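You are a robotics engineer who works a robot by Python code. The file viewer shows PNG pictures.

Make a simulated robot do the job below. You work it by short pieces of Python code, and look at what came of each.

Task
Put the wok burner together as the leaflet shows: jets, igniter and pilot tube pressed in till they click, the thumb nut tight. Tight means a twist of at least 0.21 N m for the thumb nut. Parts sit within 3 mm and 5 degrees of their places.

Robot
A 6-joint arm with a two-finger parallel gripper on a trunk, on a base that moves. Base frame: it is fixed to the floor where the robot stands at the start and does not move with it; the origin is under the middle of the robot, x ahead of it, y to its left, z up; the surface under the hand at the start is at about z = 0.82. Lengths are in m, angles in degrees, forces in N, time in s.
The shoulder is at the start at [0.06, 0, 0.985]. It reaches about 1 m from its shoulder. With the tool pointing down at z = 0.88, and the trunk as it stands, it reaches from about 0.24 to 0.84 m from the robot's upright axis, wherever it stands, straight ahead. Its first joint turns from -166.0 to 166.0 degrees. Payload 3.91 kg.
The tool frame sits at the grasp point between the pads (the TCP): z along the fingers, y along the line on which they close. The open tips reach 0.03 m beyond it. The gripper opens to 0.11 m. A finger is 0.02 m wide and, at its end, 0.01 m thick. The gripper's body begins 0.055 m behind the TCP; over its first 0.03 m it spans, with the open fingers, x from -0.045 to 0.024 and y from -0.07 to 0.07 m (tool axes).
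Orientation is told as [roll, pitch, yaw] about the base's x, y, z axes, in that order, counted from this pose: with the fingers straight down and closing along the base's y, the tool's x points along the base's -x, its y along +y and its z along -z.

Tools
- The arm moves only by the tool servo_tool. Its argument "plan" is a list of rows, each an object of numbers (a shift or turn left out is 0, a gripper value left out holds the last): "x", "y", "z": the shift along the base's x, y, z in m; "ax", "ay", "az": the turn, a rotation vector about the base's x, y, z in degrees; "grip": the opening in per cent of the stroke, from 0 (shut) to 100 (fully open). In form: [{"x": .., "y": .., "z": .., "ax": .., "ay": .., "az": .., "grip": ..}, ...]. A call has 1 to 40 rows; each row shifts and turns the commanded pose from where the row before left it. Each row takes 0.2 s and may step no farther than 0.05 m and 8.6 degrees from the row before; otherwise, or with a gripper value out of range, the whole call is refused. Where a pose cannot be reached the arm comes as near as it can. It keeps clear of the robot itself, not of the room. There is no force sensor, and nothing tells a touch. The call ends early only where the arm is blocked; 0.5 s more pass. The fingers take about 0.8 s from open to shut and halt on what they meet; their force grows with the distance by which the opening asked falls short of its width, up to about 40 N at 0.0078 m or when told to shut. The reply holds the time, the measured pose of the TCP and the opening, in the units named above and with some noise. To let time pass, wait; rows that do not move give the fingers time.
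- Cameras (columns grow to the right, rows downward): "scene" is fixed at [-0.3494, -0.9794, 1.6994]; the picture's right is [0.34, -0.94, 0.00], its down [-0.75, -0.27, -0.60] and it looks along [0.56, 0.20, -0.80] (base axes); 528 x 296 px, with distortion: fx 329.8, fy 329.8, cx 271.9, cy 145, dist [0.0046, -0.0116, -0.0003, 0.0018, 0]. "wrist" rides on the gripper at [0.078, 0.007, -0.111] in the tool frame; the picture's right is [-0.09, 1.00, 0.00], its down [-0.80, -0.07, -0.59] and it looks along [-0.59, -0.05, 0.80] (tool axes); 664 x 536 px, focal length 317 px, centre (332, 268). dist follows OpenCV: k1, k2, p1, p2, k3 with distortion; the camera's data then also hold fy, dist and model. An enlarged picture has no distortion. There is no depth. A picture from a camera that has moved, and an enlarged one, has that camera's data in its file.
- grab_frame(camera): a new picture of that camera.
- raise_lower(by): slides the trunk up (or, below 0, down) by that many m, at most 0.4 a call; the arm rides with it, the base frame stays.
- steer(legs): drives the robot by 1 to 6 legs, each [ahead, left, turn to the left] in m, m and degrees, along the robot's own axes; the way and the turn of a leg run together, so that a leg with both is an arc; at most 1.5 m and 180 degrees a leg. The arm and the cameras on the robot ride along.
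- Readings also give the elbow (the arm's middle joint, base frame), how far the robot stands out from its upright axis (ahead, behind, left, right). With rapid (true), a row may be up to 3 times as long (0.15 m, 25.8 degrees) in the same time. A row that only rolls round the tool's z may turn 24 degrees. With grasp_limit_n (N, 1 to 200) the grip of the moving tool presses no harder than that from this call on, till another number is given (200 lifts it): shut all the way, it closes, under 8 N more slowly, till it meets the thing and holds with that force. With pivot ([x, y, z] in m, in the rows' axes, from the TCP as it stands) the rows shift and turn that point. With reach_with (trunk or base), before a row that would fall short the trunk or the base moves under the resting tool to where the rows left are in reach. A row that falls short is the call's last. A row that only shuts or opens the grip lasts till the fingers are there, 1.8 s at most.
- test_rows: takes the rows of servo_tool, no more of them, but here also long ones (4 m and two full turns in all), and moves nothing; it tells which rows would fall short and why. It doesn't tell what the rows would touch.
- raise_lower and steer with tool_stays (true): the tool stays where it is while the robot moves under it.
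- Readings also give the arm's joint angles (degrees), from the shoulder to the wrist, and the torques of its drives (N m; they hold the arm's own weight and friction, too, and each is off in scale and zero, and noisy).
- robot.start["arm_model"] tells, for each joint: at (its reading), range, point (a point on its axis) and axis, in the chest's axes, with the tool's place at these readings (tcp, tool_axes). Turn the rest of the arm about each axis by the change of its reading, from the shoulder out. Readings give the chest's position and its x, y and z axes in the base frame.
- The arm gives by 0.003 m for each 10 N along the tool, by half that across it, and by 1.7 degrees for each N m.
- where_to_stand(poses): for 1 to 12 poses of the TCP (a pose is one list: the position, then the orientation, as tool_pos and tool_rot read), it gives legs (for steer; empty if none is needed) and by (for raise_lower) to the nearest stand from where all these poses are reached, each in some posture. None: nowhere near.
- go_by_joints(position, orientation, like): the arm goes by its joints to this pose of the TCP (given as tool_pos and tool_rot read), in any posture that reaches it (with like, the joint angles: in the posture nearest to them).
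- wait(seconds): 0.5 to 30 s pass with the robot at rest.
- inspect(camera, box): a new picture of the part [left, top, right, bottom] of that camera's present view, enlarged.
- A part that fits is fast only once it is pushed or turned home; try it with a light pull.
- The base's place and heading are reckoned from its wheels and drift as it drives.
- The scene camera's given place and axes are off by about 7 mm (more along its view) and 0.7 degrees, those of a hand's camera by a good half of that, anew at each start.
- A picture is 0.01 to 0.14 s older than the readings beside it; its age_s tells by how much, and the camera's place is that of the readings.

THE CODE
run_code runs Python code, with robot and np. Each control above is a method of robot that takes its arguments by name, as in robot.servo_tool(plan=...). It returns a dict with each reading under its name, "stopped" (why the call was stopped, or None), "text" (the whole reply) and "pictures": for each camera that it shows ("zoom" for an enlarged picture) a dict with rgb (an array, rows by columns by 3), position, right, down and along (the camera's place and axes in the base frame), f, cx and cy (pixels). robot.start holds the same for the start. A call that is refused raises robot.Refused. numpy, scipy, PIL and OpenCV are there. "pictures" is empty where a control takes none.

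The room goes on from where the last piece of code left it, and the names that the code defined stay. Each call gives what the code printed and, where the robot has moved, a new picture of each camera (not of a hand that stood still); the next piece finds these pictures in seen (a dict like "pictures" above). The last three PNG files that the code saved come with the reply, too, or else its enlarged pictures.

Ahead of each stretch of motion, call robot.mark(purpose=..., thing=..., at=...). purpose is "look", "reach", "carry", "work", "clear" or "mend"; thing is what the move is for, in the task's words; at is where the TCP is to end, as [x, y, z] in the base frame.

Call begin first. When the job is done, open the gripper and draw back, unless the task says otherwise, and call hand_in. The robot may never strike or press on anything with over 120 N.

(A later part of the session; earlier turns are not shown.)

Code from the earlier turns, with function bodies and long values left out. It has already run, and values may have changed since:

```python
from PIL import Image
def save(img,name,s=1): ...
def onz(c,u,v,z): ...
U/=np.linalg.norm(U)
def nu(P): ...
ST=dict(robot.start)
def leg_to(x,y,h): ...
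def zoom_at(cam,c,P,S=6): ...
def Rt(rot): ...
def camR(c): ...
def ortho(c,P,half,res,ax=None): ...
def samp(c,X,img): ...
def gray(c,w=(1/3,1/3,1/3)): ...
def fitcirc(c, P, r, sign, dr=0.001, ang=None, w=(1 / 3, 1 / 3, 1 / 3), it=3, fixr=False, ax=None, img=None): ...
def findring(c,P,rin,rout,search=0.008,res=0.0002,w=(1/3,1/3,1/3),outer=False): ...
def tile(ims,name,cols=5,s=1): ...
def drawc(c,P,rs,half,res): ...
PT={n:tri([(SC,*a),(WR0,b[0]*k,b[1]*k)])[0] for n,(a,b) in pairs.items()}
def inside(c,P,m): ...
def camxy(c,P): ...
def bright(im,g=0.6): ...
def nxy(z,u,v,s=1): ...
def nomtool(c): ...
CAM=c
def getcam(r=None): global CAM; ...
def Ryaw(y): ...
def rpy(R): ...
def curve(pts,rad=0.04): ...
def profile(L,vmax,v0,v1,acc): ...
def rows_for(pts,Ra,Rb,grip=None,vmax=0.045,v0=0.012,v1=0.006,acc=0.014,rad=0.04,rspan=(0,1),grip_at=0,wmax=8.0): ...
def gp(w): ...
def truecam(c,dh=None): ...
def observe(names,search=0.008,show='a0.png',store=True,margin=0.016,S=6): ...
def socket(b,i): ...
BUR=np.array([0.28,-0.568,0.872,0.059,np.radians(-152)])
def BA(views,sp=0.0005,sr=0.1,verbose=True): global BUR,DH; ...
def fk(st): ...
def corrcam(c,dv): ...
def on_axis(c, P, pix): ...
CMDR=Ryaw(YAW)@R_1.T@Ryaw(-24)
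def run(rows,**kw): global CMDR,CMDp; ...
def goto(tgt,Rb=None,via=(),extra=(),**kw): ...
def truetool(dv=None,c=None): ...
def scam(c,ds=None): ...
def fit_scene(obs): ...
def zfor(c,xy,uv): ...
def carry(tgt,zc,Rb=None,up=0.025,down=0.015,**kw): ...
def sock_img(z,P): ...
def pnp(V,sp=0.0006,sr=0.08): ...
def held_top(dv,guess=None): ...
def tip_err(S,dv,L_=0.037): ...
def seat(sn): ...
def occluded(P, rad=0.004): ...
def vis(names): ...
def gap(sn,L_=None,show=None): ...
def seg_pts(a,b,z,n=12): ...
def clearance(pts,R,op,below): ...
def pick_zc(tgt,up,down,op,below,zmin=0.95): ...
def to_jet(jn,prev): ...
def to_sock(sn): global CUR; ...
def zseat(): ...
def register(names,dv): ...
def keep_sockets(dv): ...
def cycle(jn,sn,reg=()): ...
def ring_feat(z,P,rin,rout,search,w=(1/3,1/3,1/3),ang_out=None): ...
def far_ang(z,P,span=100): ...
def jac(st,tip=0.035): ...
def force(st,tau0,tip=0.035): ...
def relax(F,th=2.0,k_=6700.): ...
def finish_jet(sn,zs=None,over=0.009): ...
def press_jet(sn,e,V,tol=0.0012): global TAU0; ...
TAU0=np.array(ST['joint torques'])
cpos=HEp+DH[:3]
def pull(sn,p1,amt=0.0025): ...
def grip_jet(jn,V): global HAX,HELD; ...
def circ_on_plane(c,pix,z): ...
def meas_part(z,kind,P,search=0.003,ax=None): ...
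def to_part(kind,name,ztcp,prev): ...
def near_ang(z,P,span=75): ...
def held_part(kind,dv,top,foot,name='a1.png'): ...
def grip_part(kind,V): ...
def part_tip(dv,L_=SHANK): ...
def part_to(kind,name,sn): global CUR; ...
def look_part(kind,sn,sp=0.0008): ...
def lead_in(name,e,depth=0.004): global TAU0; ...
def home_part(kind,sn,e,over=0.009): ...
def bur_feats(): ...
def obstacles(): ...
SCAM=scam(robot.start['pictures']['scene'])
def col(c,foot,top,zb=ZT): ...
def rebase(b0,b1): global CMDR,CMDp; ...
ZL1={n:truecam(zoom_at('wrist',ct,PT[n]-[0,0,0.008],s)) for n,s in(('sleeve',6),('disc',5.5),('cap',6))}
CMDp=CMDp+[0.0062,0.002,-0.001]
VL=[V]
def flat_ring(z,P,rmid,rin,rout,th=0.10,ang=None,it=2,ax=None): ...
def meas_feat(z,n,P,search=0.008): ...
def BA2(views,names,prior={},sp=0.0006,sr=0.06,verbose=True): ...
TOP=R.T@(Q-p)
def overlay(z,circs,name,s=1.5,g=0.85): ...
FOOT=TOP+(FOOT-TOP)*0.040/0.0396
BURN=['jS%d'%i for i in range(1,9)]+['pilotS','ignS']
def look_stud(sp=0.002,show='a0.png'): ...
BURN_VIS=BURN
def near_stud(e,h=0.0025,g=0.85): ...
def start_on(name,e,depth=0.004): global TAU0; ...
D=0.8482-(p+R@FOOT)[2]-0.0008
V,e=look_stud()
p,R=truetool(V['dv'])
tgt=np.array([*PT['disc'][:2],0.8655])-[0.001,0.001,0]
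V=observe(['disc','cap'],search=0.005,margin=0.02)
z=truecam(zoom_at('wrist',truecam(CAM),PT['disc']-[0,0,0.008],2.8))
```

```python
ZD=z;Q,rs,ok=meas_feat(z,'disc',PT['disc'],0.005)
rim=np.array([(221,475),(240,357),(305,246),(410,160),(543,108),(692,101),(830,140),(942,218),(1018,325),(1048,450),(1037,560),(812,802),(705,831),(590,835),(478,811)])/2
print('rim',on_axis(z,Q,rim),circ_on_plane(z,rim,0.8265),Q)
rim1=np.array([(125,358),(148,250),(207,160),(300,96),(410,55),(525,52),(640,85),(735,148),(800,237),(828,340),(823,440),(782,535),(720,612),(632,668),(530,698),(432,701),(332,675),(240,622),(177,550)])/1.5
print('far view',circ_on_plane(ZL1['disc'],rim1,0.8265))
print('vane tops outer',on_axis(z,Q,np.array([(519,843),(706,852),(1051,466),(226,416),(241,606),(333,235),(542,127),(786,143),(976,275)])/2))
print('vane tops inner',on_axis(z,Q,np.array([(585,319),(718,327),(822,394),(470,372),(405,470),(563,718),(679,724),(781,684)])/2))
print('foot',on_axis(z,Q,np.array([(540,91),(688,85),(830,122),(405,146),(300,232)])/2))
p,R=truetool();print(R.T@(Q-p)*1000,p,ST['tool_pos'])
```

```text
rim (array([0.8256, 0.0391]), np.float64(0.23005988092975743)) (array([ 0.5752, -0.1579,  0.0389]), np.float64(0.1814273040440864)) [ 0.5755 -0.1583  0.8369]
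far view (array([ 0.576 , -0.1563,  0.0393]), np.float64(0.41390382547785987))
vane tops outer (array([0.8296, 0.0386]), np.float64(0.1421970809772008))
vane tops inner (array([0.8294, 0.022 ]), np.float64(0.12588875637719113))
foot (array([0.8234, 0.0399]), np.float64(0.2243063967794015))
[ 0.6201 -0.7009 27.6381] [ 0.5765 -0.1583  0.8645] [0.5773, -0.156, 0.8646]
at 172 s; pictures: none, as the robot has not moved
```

```python
d=Q-p;TAU0=np.array(ST['joint torques'])
robot.mark(purpose='reach',thing='swirl disc',at=(CMDp+[d[0],d[1],-0.004]).tolist())
run([dict(x=float(d[0]*0.9),y=float(d[1]*0.9),z=-0.0025),dict(z=-0.0015),dict(grip=0)]);print(force(ST,TAU0,0.03))
PT['disc']=Q
p,R=truetool();z=truecam(zoom_at('wrist',truecam(CAM),Q-[0,0,0.008],2.8));Q2,rs,ok=meas_feat(z,'disc',Q,0.004)
TOP=R.T@(Q2-p);print(TOP*1000,np.array(rs)*1000,ok,p,ST['tool_pos']);overlay(z,[(Q2,0.0104),(Q2-[0,0,0.0113],0.0391)],'a2.png',2,1);ZD=z
```

```text
[3 rows t=173.1] cmd [ 0.5756 -0.1574  0.8615] meas-cmd [ 1.   0.1 -1.3] [ 1.7 -0.9  0.3] rot [ 0.2   0.33 -0.23] open 0.0232 tau [0.05, -20.03, -0.73, -5.37, -0.63, -0.1, -0.05]
[-0.2261  0.7169  0.0032]
[-0.7011 -0.014  23.2962] [ 5.8661 10.3789  0.0424] True [ 0.5765 -0.1573  0.8602] [0.5773, -0.1583, 0.8618]
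at 173 s; pictures: scene, wrist, a2.png
```

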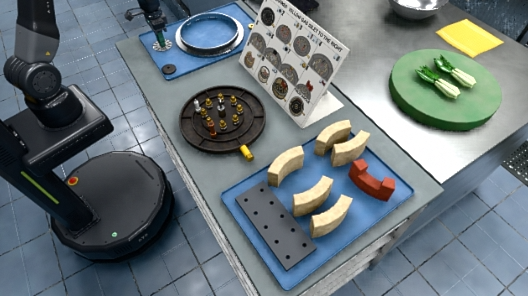

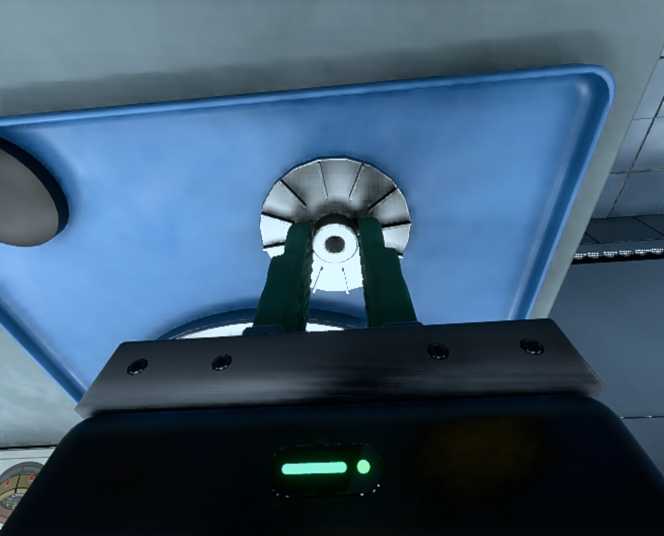

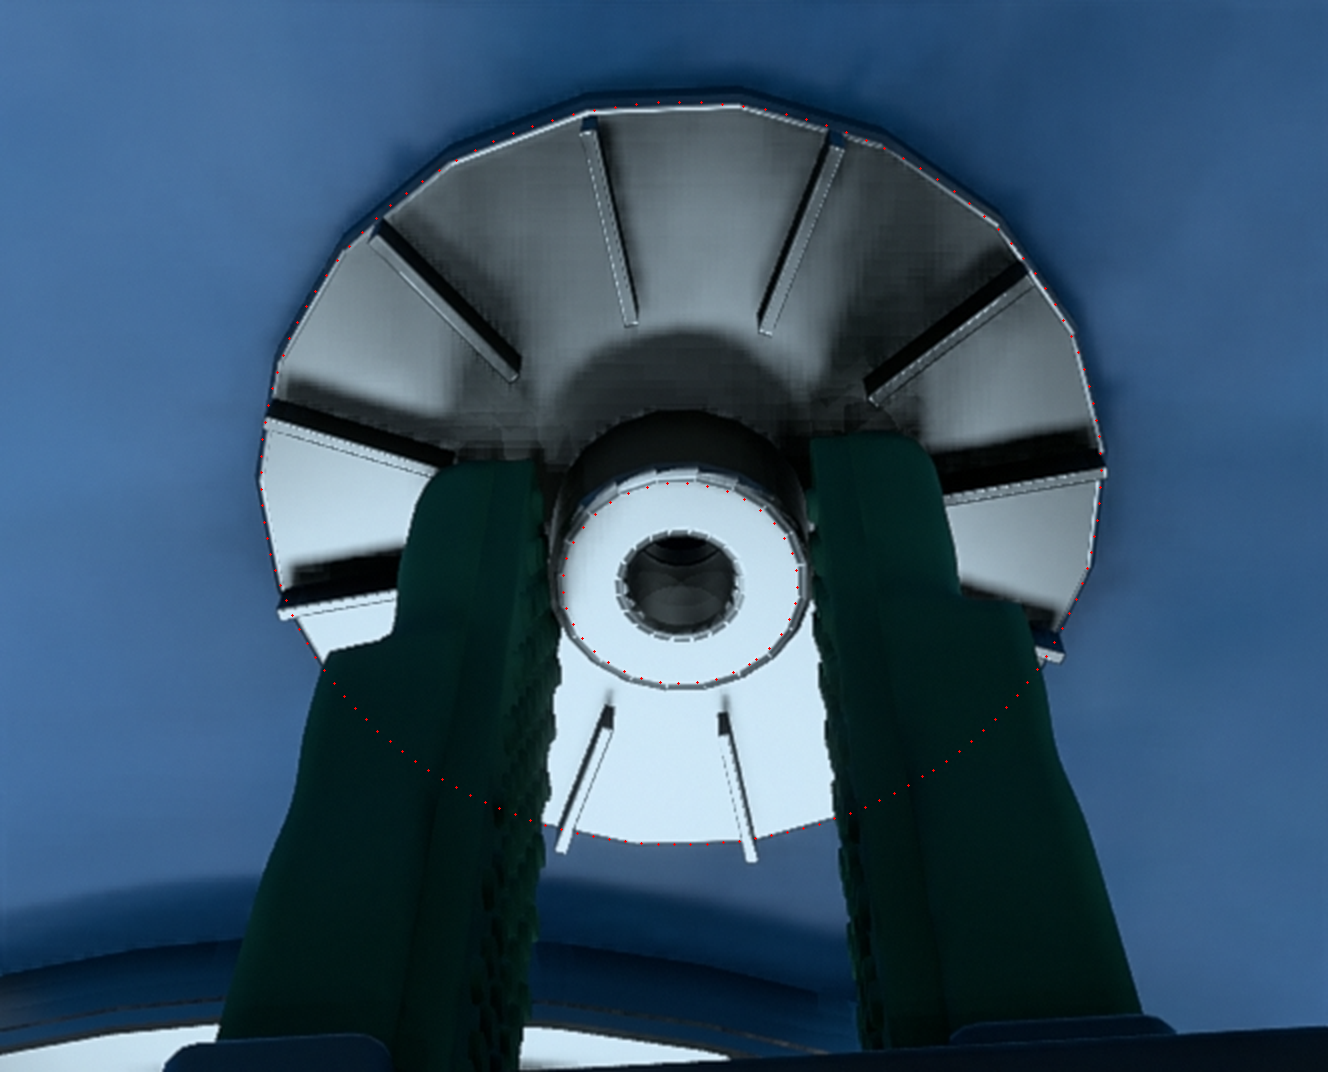

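```python
robot.mark(purpose='carry',thing='swirl disc',at=[*BUR[:2],0.975])
run([dict(z=0.004),dict(z=0.008),dict(z=0.012)])
p,R=truetool();z=truecam(zoom_at('wrist',truecam(CAM),p+R@(TOP+[0,0,0.008]),2.8));Q2,rs,ok=meas_feat(z,'disc',p+R@TOP,0.004)
print(R.T@(Q2-p)*1000,TOP*1000,np.array(rs)*1000,ok);overlay(z,[(Q2,0.0104),(Q2-[0,0,0.0113],0.0391)],'a2.png',2,1)
```

```text
[3 rows t=174.2] cmd [ 0.5756 -0.1574  0.8855] meas-cmd [-3.1  0.2 -0.5] [-2.  -0.3  0.1] rot [ 0.31  0.32 -0.17] open 0.0232 tau [-0.09, -19.34, -0.76, -6.44, -0.67, 0.01, -0.08]
[-0.7002 -0.0185 23.2962] [-0.7011 -0.014  23.2962] [ 5.8648 10.3697  0.0504] True
at 174 s; pictures: scene, wrist, a2.png
```

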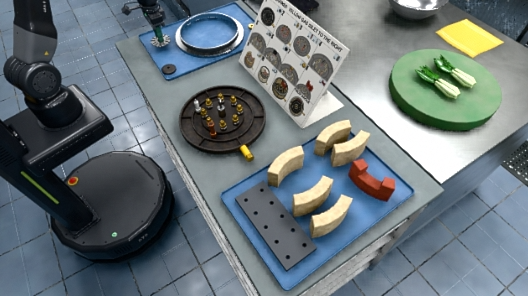

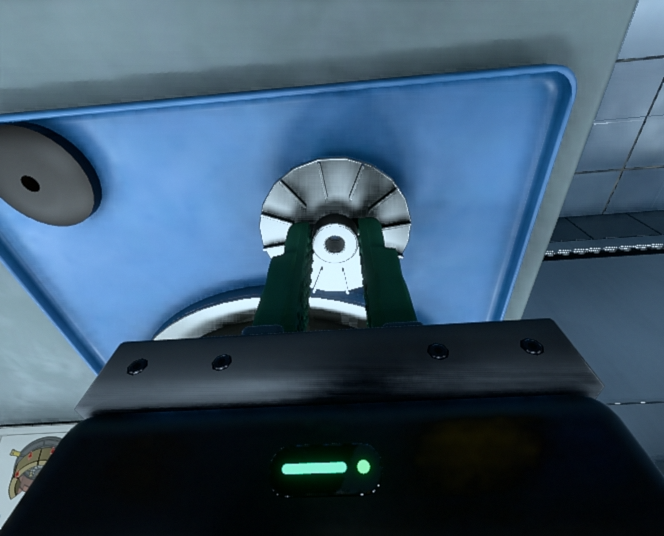

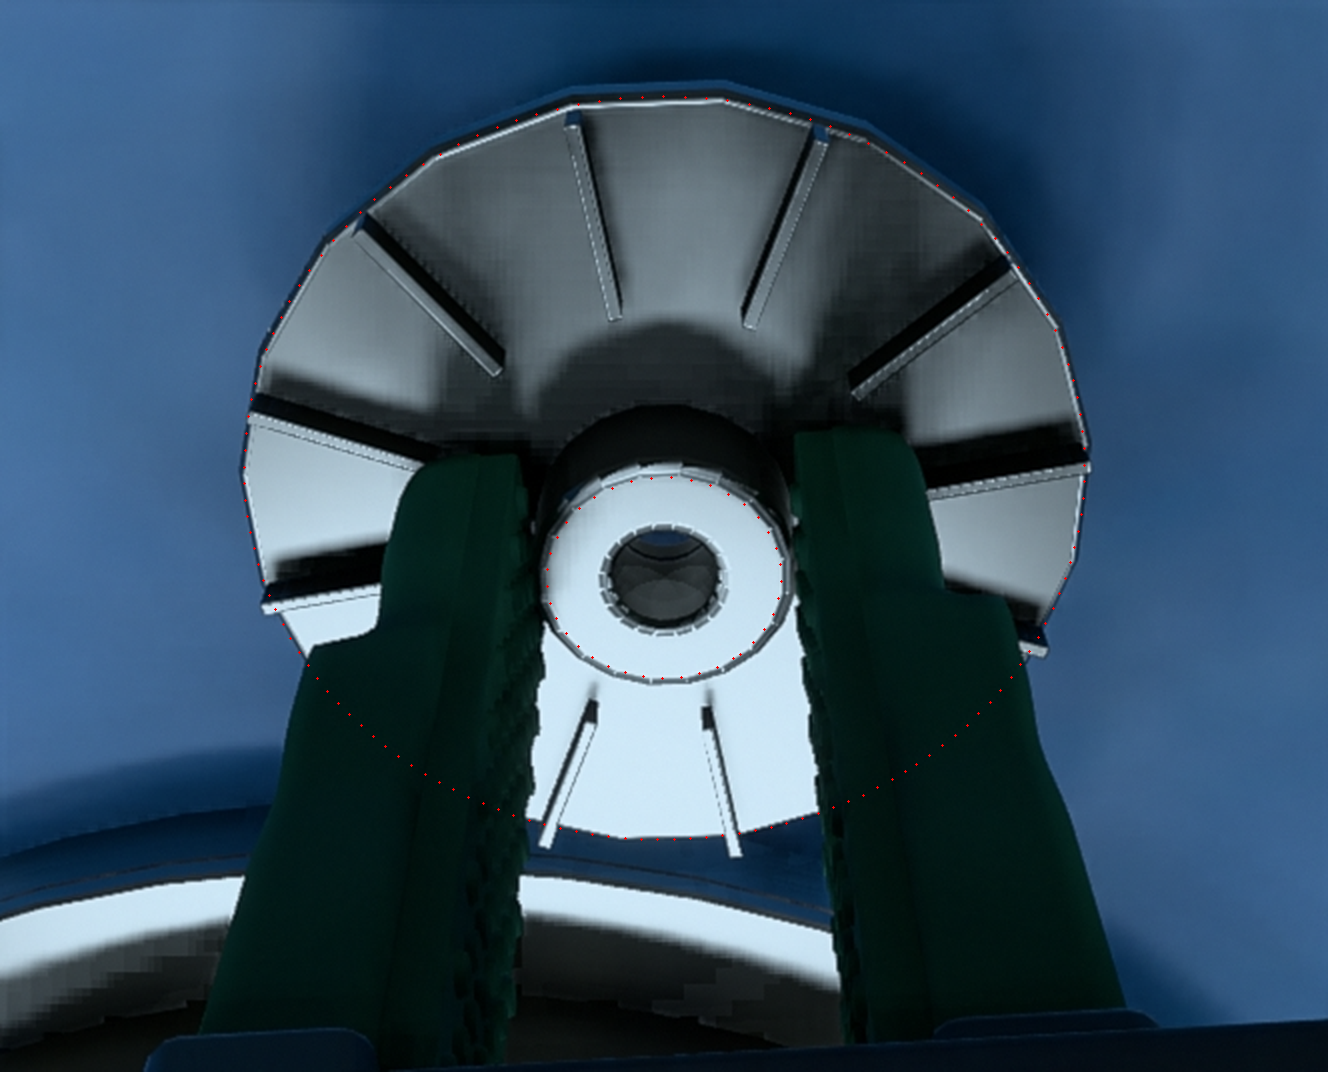

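```python
V=observe(['cap'],search=0.005,margin=0.02,show=None);VL.append(V)
FOOT=TOP+R.T@np.array([0,0,-0.014])
tgt=PT['stud']-CMDR@FOOT+[0,0,0.011]-[-0.0006,0.0028,0]
goto(tgt,via=[np.array([*CMDp[:2],0.985]),np.array([*tgt[:2],0.995])],rad=[0.09,0.05],v0=0.015,v1=0.006)
V,e=look_stud();p,R=truetool(V['dv'])
def scene_check(circs,P,name='a1.png'):
    zs=scam(zoom_at('scene',SCAM,P));overlay(zs,circs+[(PT['stud'],0.004,(0,255,0))]+[(PT['jS%d'%i],0.002,(0,255,255)) for i in range(1,9)],name,4)
    im=Image.open(name);im.crop((556,142,1556,1042)).resize((1400,1260),Image.LANCZOS).save(name);return zs
zs=scene_check([(p+R@(TOP+[0,0,0.0113]),0.0391)],p+R@FOOT)
```

```text
cap True [-1.81  0.44  0.  ] [4.52] | 
[16 rows t=178.5] cmd [ 0.2882 -0.5702  0.9785] meas-cmd [-1.1  0.3 -0.1] [-1.6  0.3  0.2] rot [ 0.3   0.26 -0.24] open 0.0232 tau [0.29, -24.99, -0.65, -8.35, -0.76, -0.02, -0.11]
jS1 True [-0.36 -2.19  0.  ] [2.09] | jS2 True [-0.43 -2.14  0.  ] [2.09] | jS3 True [-0.46 -2.08  0.  ] [2.09] | jS4 True [-0.43 -2.03  0.  ] [2.08] | jS5 True [-0.34 -2.01  0.  ] [2.07] | jS8 True [-0.26 -2.15  0.  ] [2.11] | pilotS True [-0.5  -2.26  0.  ] [6.33] | ignS True [-0.46 -1.95  0.  ] [3.98] | 
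  pnp n 8 [ 0.41  2.03 -0.26] [-0.   -0.01 -0.07] rms mm 0.029
  foot err [  0.24   0.31 -10.6 ] true-cmd [-0.68  2.3  -0.39] foot z 0.9408
at 179 s; pictures: scene, wrist, a0.png, a1.png
```

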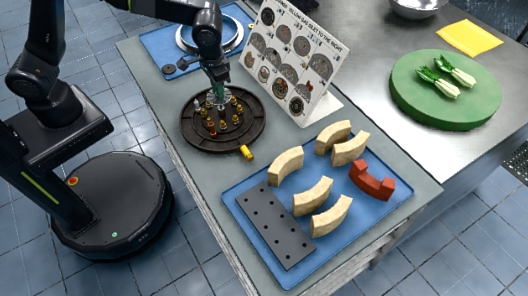

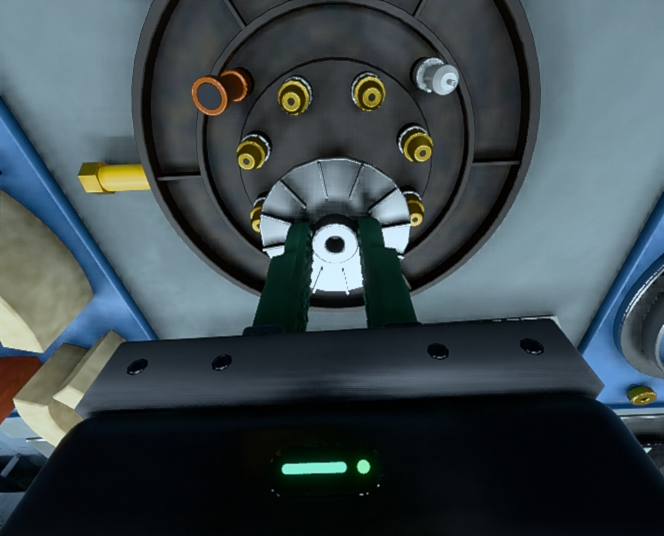

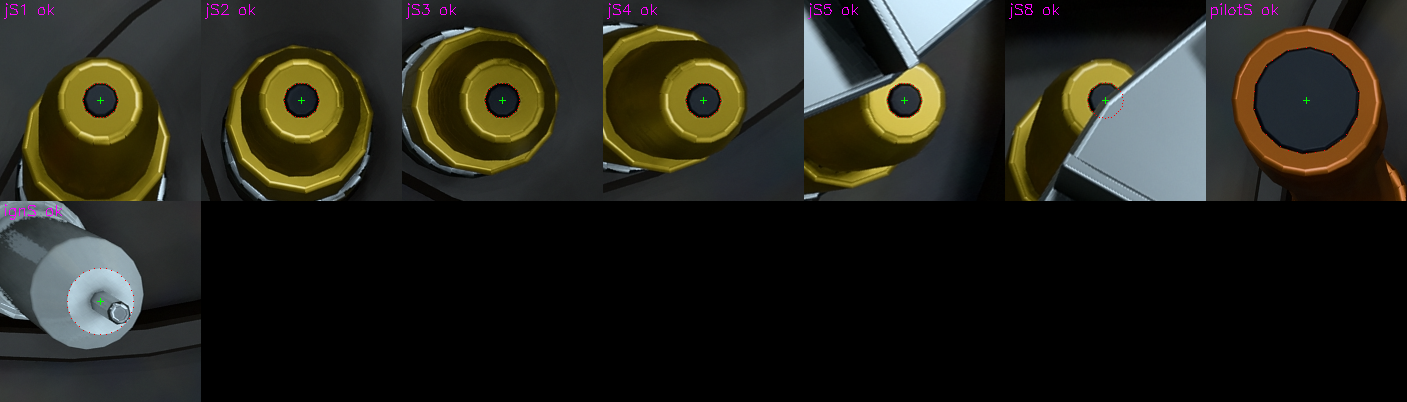

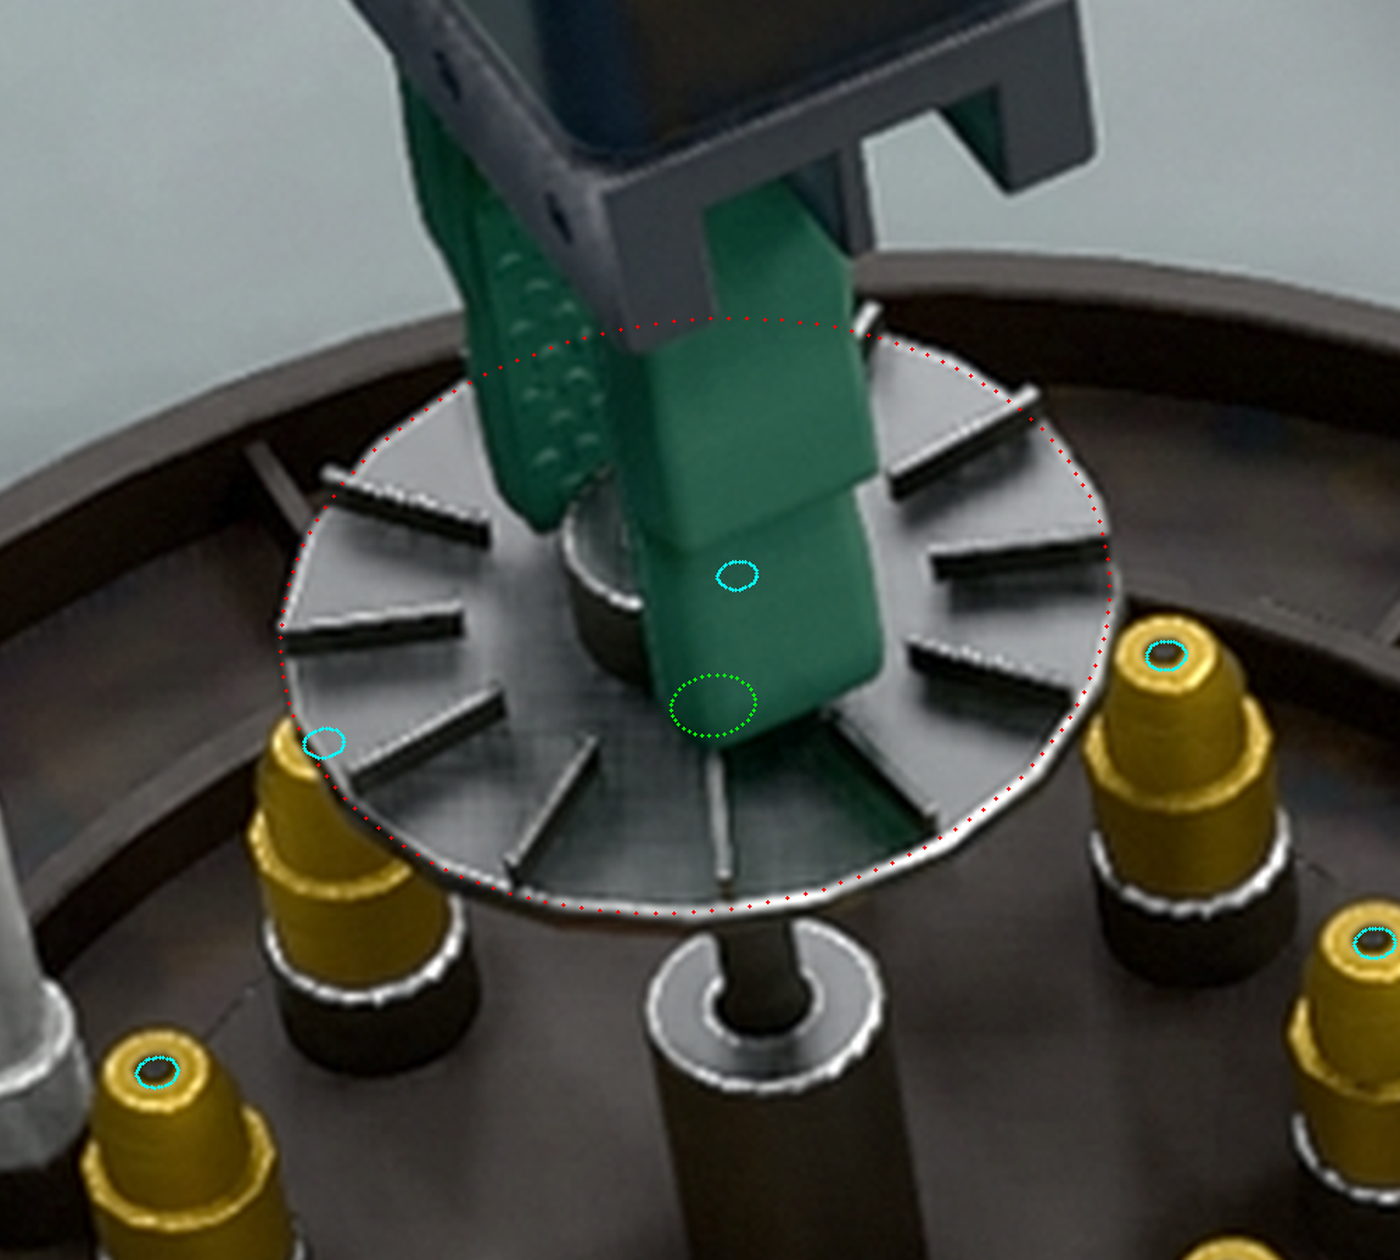

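```python
def along_ray(P,dz): return P+(P-cpos)/(P-cpos)[2]*dz
dlt=along_ray(TOP,0.0006)-TOP;TOP=TOP+dlt;FOOT=FOOT+dlt;e=PT['stud']-(p+R@FOOT);print(e*1000)
robot.mark(purpose='carry',thing='swirl disc',at=[*BUR[:2],0.8882+FOOT[2]])
BURN_VIS=['jS1','jS2','jS3','jS4','pilotS','ignS']
near_stud(e);V,e=look_stud()
if np.hypot(e[0],e[1])<0.0013:
    F=start_on('swirl disc',e);V,e=look_stud()
    if abs(F[2])<3 and e[2]>0.0025:
        p,R=truetool(V['dv']);D=0.8882-(p+R@FOOT)[2]-0.0008
        goto(CMDp+[0,0,D],vmax=0.012,v0=0.006,v1=0.003,acc=0.004);V,e=look_stud();print(force(ST,TAU0+[0,-0.5,0,0.8,0,0,0],0.03))
```

```text
[-0.0323  0.5593 -9.9999]
[3 rows t=179.5] cmd [ 0.2882 -0.5697  0.971 ] meas-cmd [-0.1 -0.1  0.4] [-0.3  0.1  1.1] rot [ 0.25  0.23 -0.2 ] open 0.0232 tau [-0.04, -24.36, -1.1, -8.59, -0.81, 0.06, -0.12]
jS1 True [ 0.41 -3.5   0.  ] [2.08] | jS2 True [ 0.34 -3.71  0.  ] [2.08] | jS3 True [ 0.11 -3.84  0.  ] [2.07] | jS4 True [-0.13 -3.77  0.  ] [2.07] | pilotS True [ 0.46 -3.63  0.  ] [6.3] | ignS True [-0.05 -3.91  0.  ] [3.95] | 
  pnp n 6 [-0.35  3.74  0.84] [ 0.03  0.   -0.1 ] rms mm 0.027
  foot err [-0.28 -1.3  -4.16] true-cmd [-0.42  3.69  1.27] foot z 0.9344
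at 179 s; pictures: scene, wrist, a0.png
```

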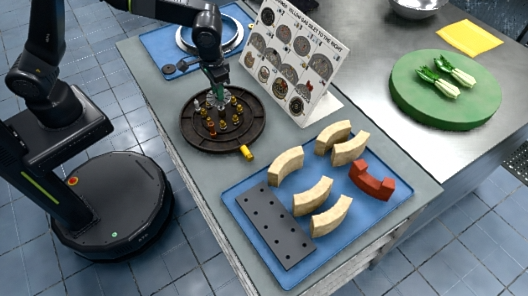

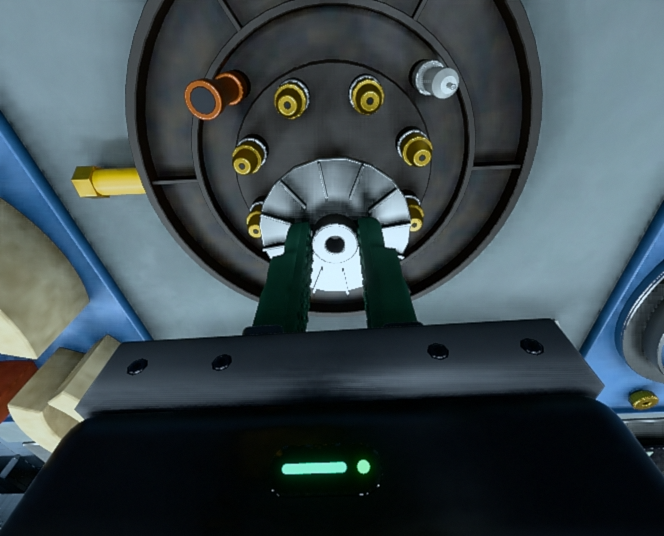

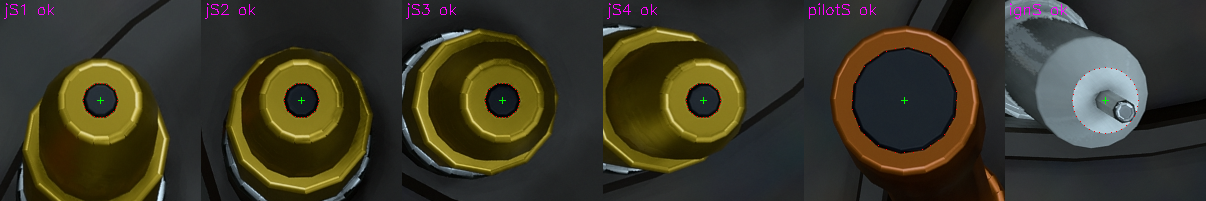

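```python
F=start_on('swirl disc',e,0.0045);V,e=look_stud()
if abs(F[2])<3 and e[2]>0.0025:
    p,R=truetool(V['dv']);D=0.8882-(p+R@FOOT)[2]-0.0008
    goto(CMDp+[e[0]*0.5,e[1]*0.5,D],vmax=0.012,v0=0.006,v1=0.003,acc=0.004);V,e=look_stud();print(force(ST,TAU0+[0,-0.5,0,0.8,0,0,0],0.03))
```

```text
[3 rows t=180.5] cmd [ 0.288  -0.5709  0.9623] meas-cmd [-1.7  1.2 -0.5] [-1.   1.6 -1.3] rot [ 0.31  0.27 -0.34] open 0.0232 tau [-0.34, -25.17, -0.53, -8.19, -0.76, -0.03, -0.03]
  F [-0.1 -0.2 -0.5]
jS1 True [-1.05 -2.66  0.  ] [2.09] | jS2 True [-1.04 -2.57  0.  ] [2.09] | jS3 True [-0.97 -2.53  0.  ] [2.09] | jS4 True [-0.89 -2.55  0.  ] [2.09] | pilotS True [-1.19 -2.66  0.  ] [6.34] | ignS True [-0.87 -2.4   0.  ] [3.99] | 
  pnp n 6 [ 1.07  2.52 -0.44] [-0.   -0.    0.03] rms mm 0.026
  foot err [ 0.22 -0.17  6.71] true-cmd [-0.64  3.72 -0.94] foot z 0.9235
[5 rows t=181.8] cmd [ 0.2881 -0.5709  0.9262] meas-cmd [-0.1  1.4 -0.7] [-1.7  0.3 -0.1] rot [ 0.4   0.29 -0.28] open 0.0232 tau [0.67, -24.18, -0.66, -7.42, -0.74, 0.18, -0.09]
jS1 True [ 0.19 -0.81  0.  ] [2.07] | jS2 True [ 0.22 -1.29  0.  ] [2.07] | jS3 True [-0.08 -1.64  0.  ] [2.07] | jS4 True [-0.52 -1.66  0.  ] [2.07] | pilotS True [ 0.48 -1.05  0.  ] [6.26] | ignS True [-0.24 -1.89  0.  ] [3.95] | 
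  pnp n 6 [-0.25  1.63  1.37] [-0.03 -0.02 -0.01] rms mm 0.035
  foot err [-0.16  0.56 41.2 ] true-cmd [-0.37  3.04  0.67] foot z 0.889
[ 0.9299 -0.3788  0.8581]
at 182 s; pictures: scene, wrist, a0.png
```

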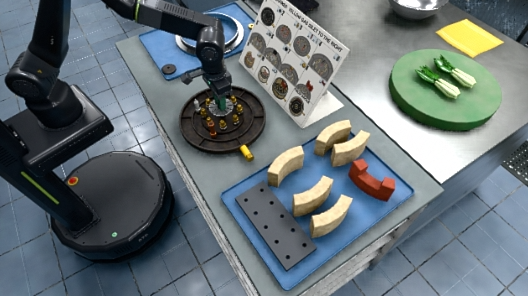

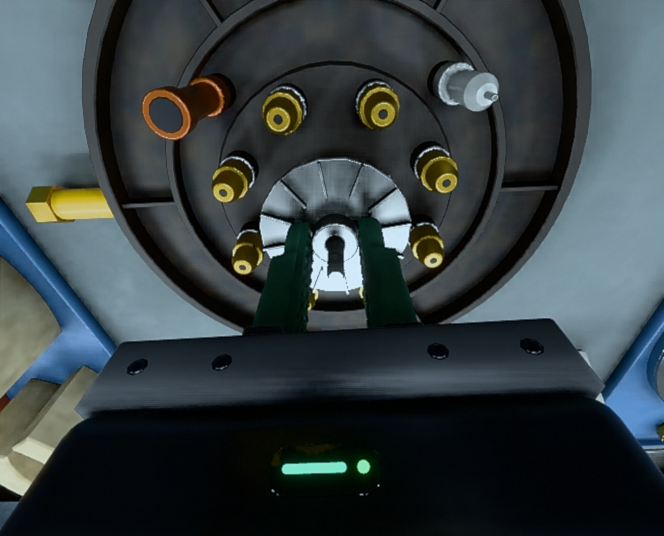

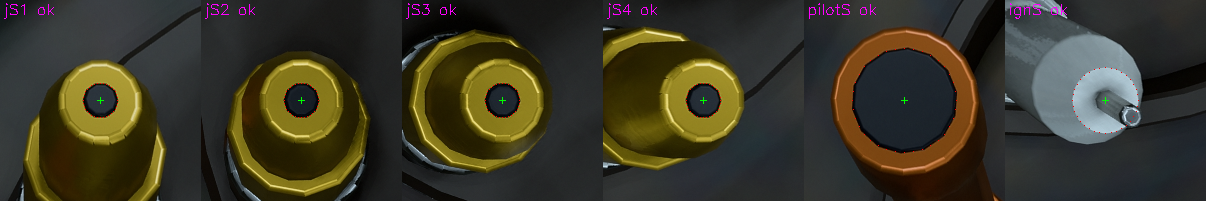

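```python
BA2(VL,['sleeve','disc','cap'],{'cap':(0.8363,0.001),'sleeve':(0.863,0.001),'disc':(0.8368,0.001)},sp=0.001)
c155=truecam(VL[0]['c'])
for nm,pp,zz in(('right rim',[(82,160),(125,250),(166,335)],0.835),('front rim',[(95,146),(300,128),(460,119)],0.835),('ring flange',[(300,254),(220,280),(192,330),(370,270)],0.835)):
    print(nm,[nu(onz(c155,u,v,zz))[:2] for u,v in pp])
z=ZL1['cap'];print([nu(onz(z,u/1.5,v/1.5,0.824))[:2] for u,v in((60,480),(200,800),(60,200))],[nu(onz(z,u/1.5,v/1.5,0.835))[:2] for u,v in((0,700),(55,803),(400,100))])
print(nu(PT['cap']))
```

```text
sleeve [ 0.613  -0.0966  0.8629] [0.83 0.64 0.81]
  disc [ 0.5765 -0.1569  0.8365] [0.71 0.69 0.77]
  cap [ 0.4503 -0.2622  0.8364] [0.68 1.09 0.98]
  cost 3.66 last dv [ 0.84 -0.5   0.19]
right rim [array([0.4949, 0.0141]), array([0.5831, 0.0089]), array([0.7056, 0.0022])]
front rim [array([0.485 , 0.0307]), array([0.4844, 0.1977]), array([0.4876, 0.3207])]
ring flange [array([0.6009, 0.1815]), array([0.6272, 0.0923]), array([0.6994, 0.0369]), array([0.6258, 0.2507])]
[array([0.5215, 0.0189]), array([0.5573, 0.0165]), array([0.4949, 0.0324])] [array([0.5398, 0.0098]), array([0.5515, 0.0097]), array([0.4863, 0.0749])]
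[0.5173 0.0631 0.8364]
at 182 s; pictures: none, as the robot has not moved
```

```python
robot.mark(purpose='clear',thing='swirl disc',at=(CMDp+[0,0,0.05]).tolist())
run([dict(z=-0.0005,grip=gp(0.036)),dict()])
tgt=np.array([*PT['cap'][:2],0.872])+np.r_[U*0.0005,0]
robot.mark(purpose='reach',thing='cap',at=tgt.tolist())
goto(tgt,via=[np.array([*CMDp[:2],0.998]),np.array([*tgt[:2],0.96])],rad=[0.028,0.06],v0=0.015,v1=0.005,grip=gp(0.065),grip_at=0.2)
V=observe(['cap'],search=0.005,margin=0.02);VL.append(V)
z=truecam(zoom_at('wrist',truecam(CAM),PT['cap']-[0,0,0.005],2));Q,rs,ok=meas_feat(z,'cap',PT['cap'],0.005);overlay(z,[(Q,0.0045),(Q-[0,0,0.0049],0.0278),(Q-[0,0,0.0129],0.0278)],'a2.png',2,0.8)
p,R=truetool();print(R.T@(Q-p)*1000,p,ST['tool_pos'])
```

```text
[2 rows t=182.7] cmd [ 0.2881 -0.5709  0.9257] meas-cmd [-1.6  0.5 -0.7] [-0.6  0.5 -0.1] rot [ 0.34  0.28 -0.22] open 0.036 tau [0.15, -24.87, -0.25, -7.11, -0.68, -0.08, -0.1]
[14 rows t=186.6] cmd [ 0.4506 -0.2618  0.872 ] meas-cmd [-1.2  0.3 -1.7] [-0.5 -0.4 -1.3] rot [ 0.42  0.26 -0.24] open 0.0652 tau [0.51, -16.75, -0.47, -4.41, -0.42, -0.13, -0.13]
cap True [-1.24  0.5   0.  ] [4.55] | 
[-0.1405 -0.4301 33.8908] [ 0.4494 -0.2616  0.8703] [0.4501, -0.2622, 0.8707]
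at 187 s; pictures: scene, wrist, a0.png, a2.png
```

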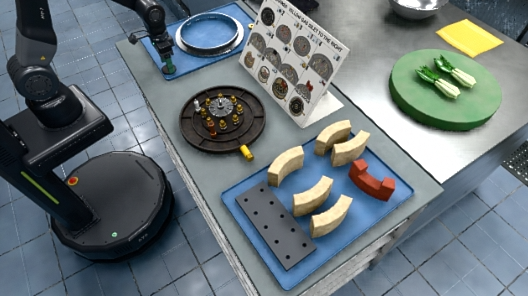

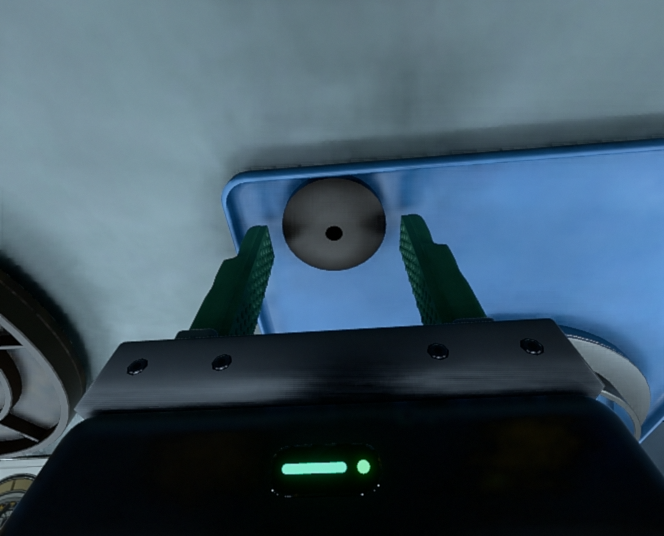

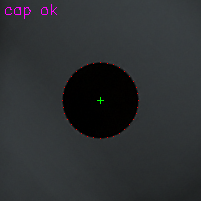

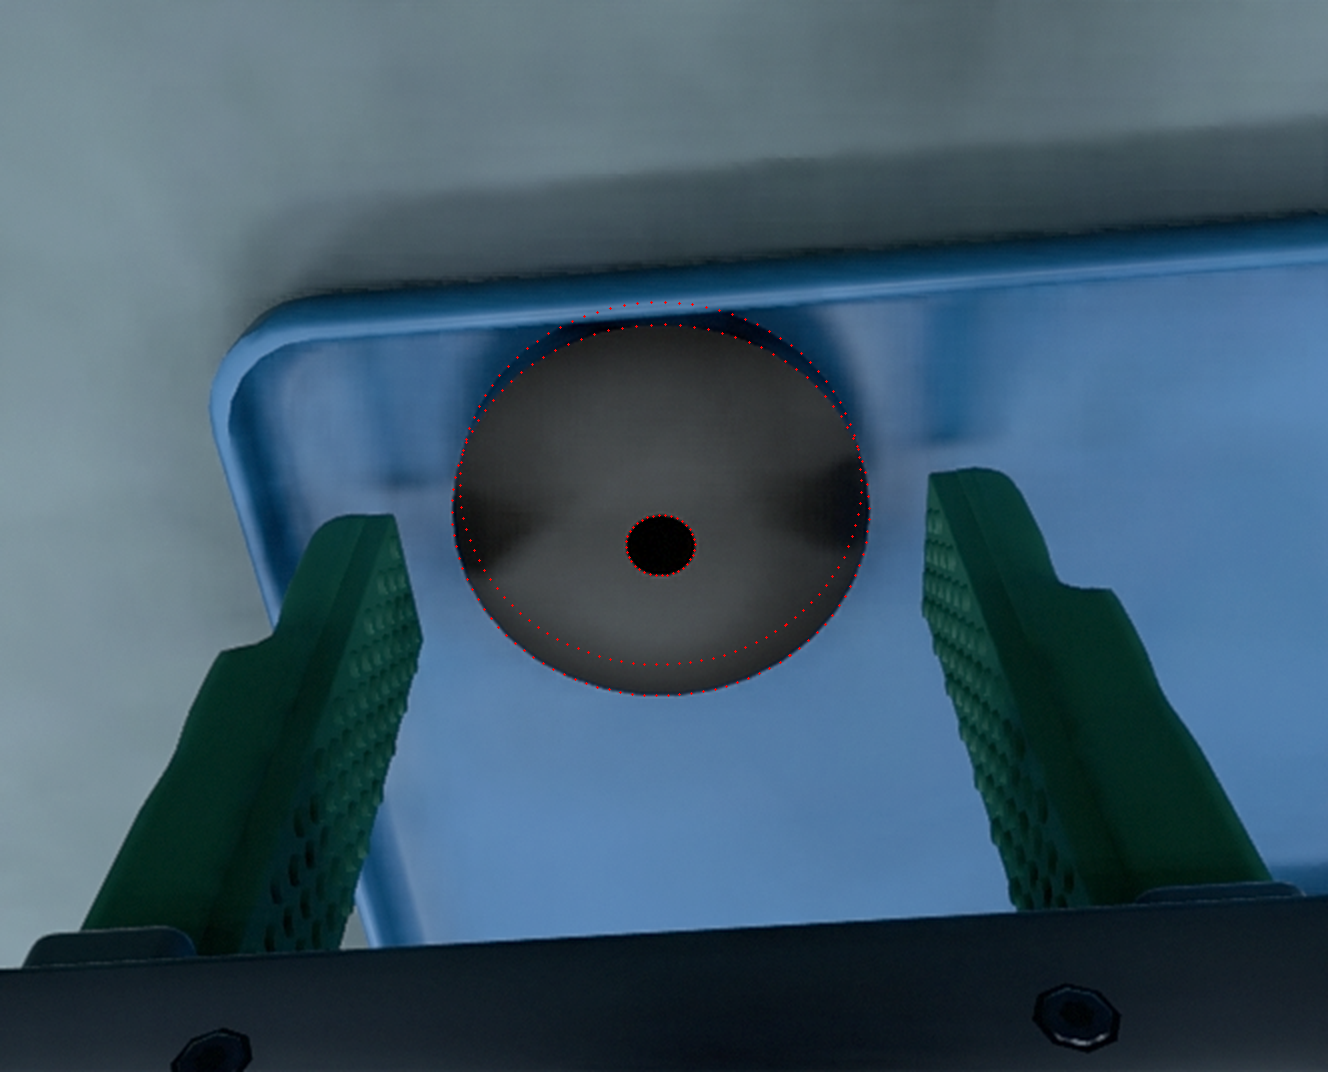

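```python
TAU0=np.array(ST['joint torques'])
robot.mark(purpose='reach',thing='cap',at=(CMDp+[0,0,-0.014]).tolist())
run([dict(z=-0.006),dict(z=-0.005),dict(z=-0.003),dict(grip=0)]);print(force(ST,TAU0,0.03))
p,R=truetool();z=truecam(zoom_at('wrist',truecam(CAM),Q-[0,0,0.005],2.5));Q2,rs,ok=meas_feat(z,'cap',Q,0.004)
C,r_,e_=fitcirc(z,Q2-[0,0,0.0049],0.0278,1,0.0015,ang=np.r_[far_ang(z,Q2,40)]);print((C-Q2)*1000,r_,e_)
TOP=R.T@(Q2-p);print(TOP*1000,np.array(rs)*1000,ok,p,ST['tool_pos']);overlay(z,[(Q2,0.0045),(Q2-[0,0,0.0049],0.0278),(Q2-[0,0,0.0129],0.0278)],'a2.png',2,0.7)
```

```text
[4 rows t=188.6] cmd [ 0.4506 -0.2618  0.858 ] meas-cmd [-0.   1.  -1.1] [-1.8  0.6 -0. ] rot [ 0.13  0.21 -0.3 ] open 0.053 tau [-0.2, -17.1, -0.51, -3.91, -0.11, -0.15, -0.17]
[-0.7716 -1.6757  0.2172]
[ 0.1391 -0.1205 -4.9   ] 0.027601542588769092 3.863443890967863e-05
[-0.793   0.0536 20.4992] [4.4999] True [ 0.4506 -0.2609  0.8569] [0.4488, -0.2612, 0.858]
at 189 s; pictures: scene, wrist, a2.png
```

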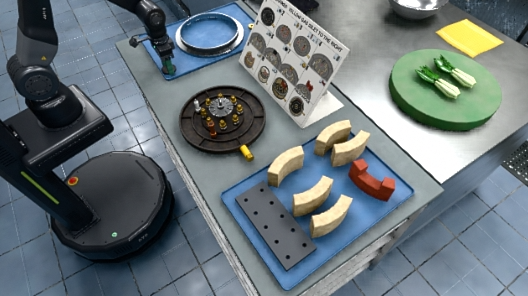

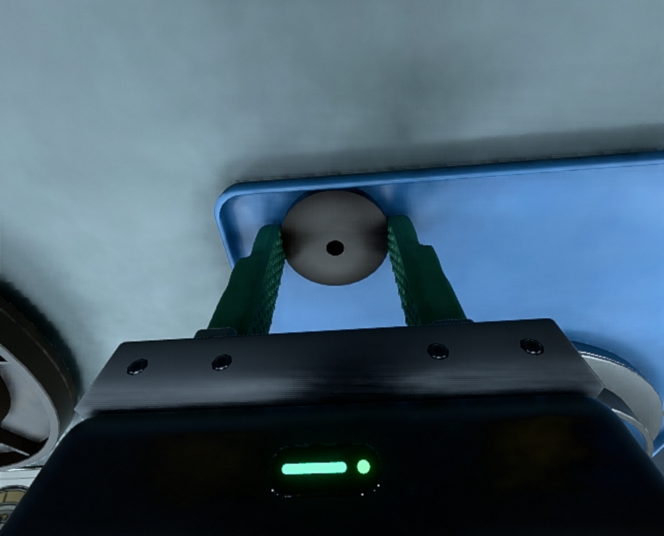

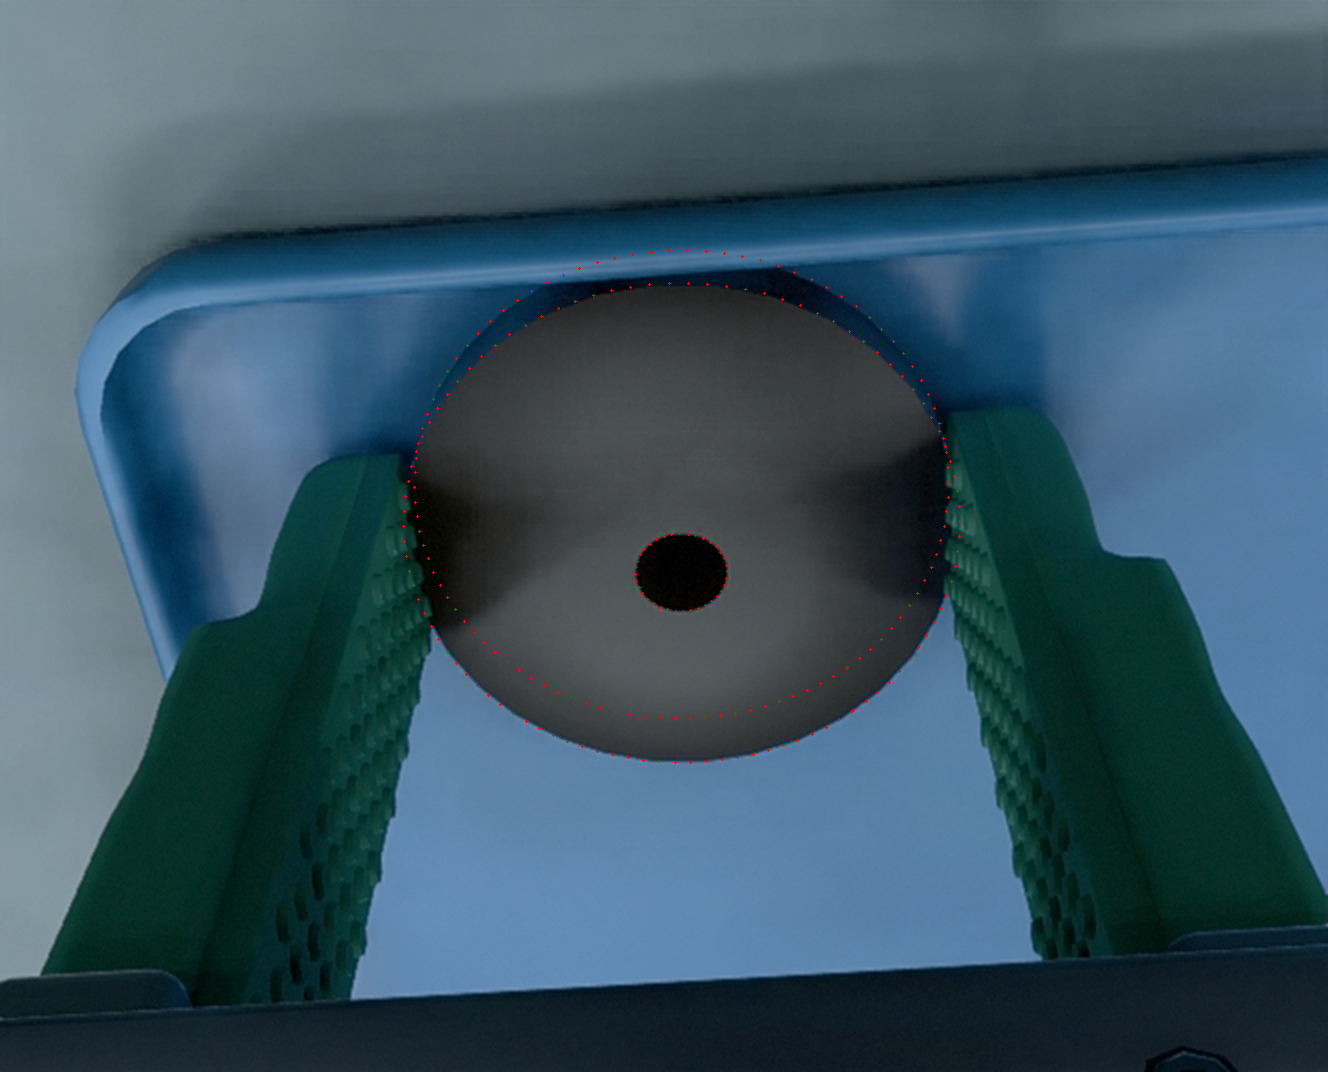

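```python
FOOT=TOP+R.T@np.array([0,0,-0.0129])
tgt=PT['stud']-CMDR@FOOT+[0,0,0.009]-[-0.0006,0.003,0]
robot.mark(purpose='carry',thing='cap',at=tgt.tolist())
goto(tgt,via=[np.array([*CMDp[:2],0.985]),np.array([*tgt[:2],0.99])],rad=[0.095,0.05],v0=0.008,v1=0.006)
V,e=look_stud();p,R=truetool(V['dv'])
z=corrcam(zoom_at('wrist',truecam(CAM),p+R@(TOP+[0,0,0.005]),2.5),V['dv']);Q2,rs,ok=meas_feat(z,'cap',p+R@TOP,0.003);print('top change',(R.T@(Q2-p)-TOP)*1000,ok)
overlay(z,[(Q2,0.0045),(Q2-[0,0,0.0049],0.0277),(Q2-[0,0,0.0129],0.0277)],'a2.png',1.5,0.7)
zs=scene_check([(p+R@TOP,0.0045),(p+R@(TOP+[0,0,0.0049]),0.0277),(p+R@FOOT,0.0277)],p+R@FOOT)
ZN1=corrcam(zoom_at('wrist',truecam(CAM),PT['nut'],6),V['dv']);save(ZN1['rgb'],'a0.png',1.5)
```

```text
[14 rows t=192.4] cmd [ 0.2882 -0.5704  0.9726] meas-cmd [-0.7  0.4 -0. ] [-0.6 -0.6  1. ] rot [ 0.1   0.23 -0.2 ] open 0.053 tau [-0.15, -25.17, -0.59, -8.24, -0.88, -0.02, -0.12]
jS1 True [-0.16 -2.44  0.  ] [2.09] | jS2 True [-0.22 -2.44  0.  ] [2.08] | jS3 True [-0.27 -2.43  0.  ] [2.09] | jS4 True [-0.27 -2.38  0.  ] [2.08] | pilotS True [-0.27 -2.49  0.  ] [6.33] | ignS True [-0.29 -2.34  0.  ] [3.97] | 
  pnp n 6 [ 0.24  2.35 -0.09] [ 0.02  0.01 -0.05] rms mm 0.026
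  foot err [ 0.    0.21 -8.88] true-cmd [-0.47  2.72 -0.12] foot z 0.9391
top change [-0.0502  0.0048 -0.0002] True
at 192 s; pictures: scene, wrist, a2.png, a1.png, a0.png
```

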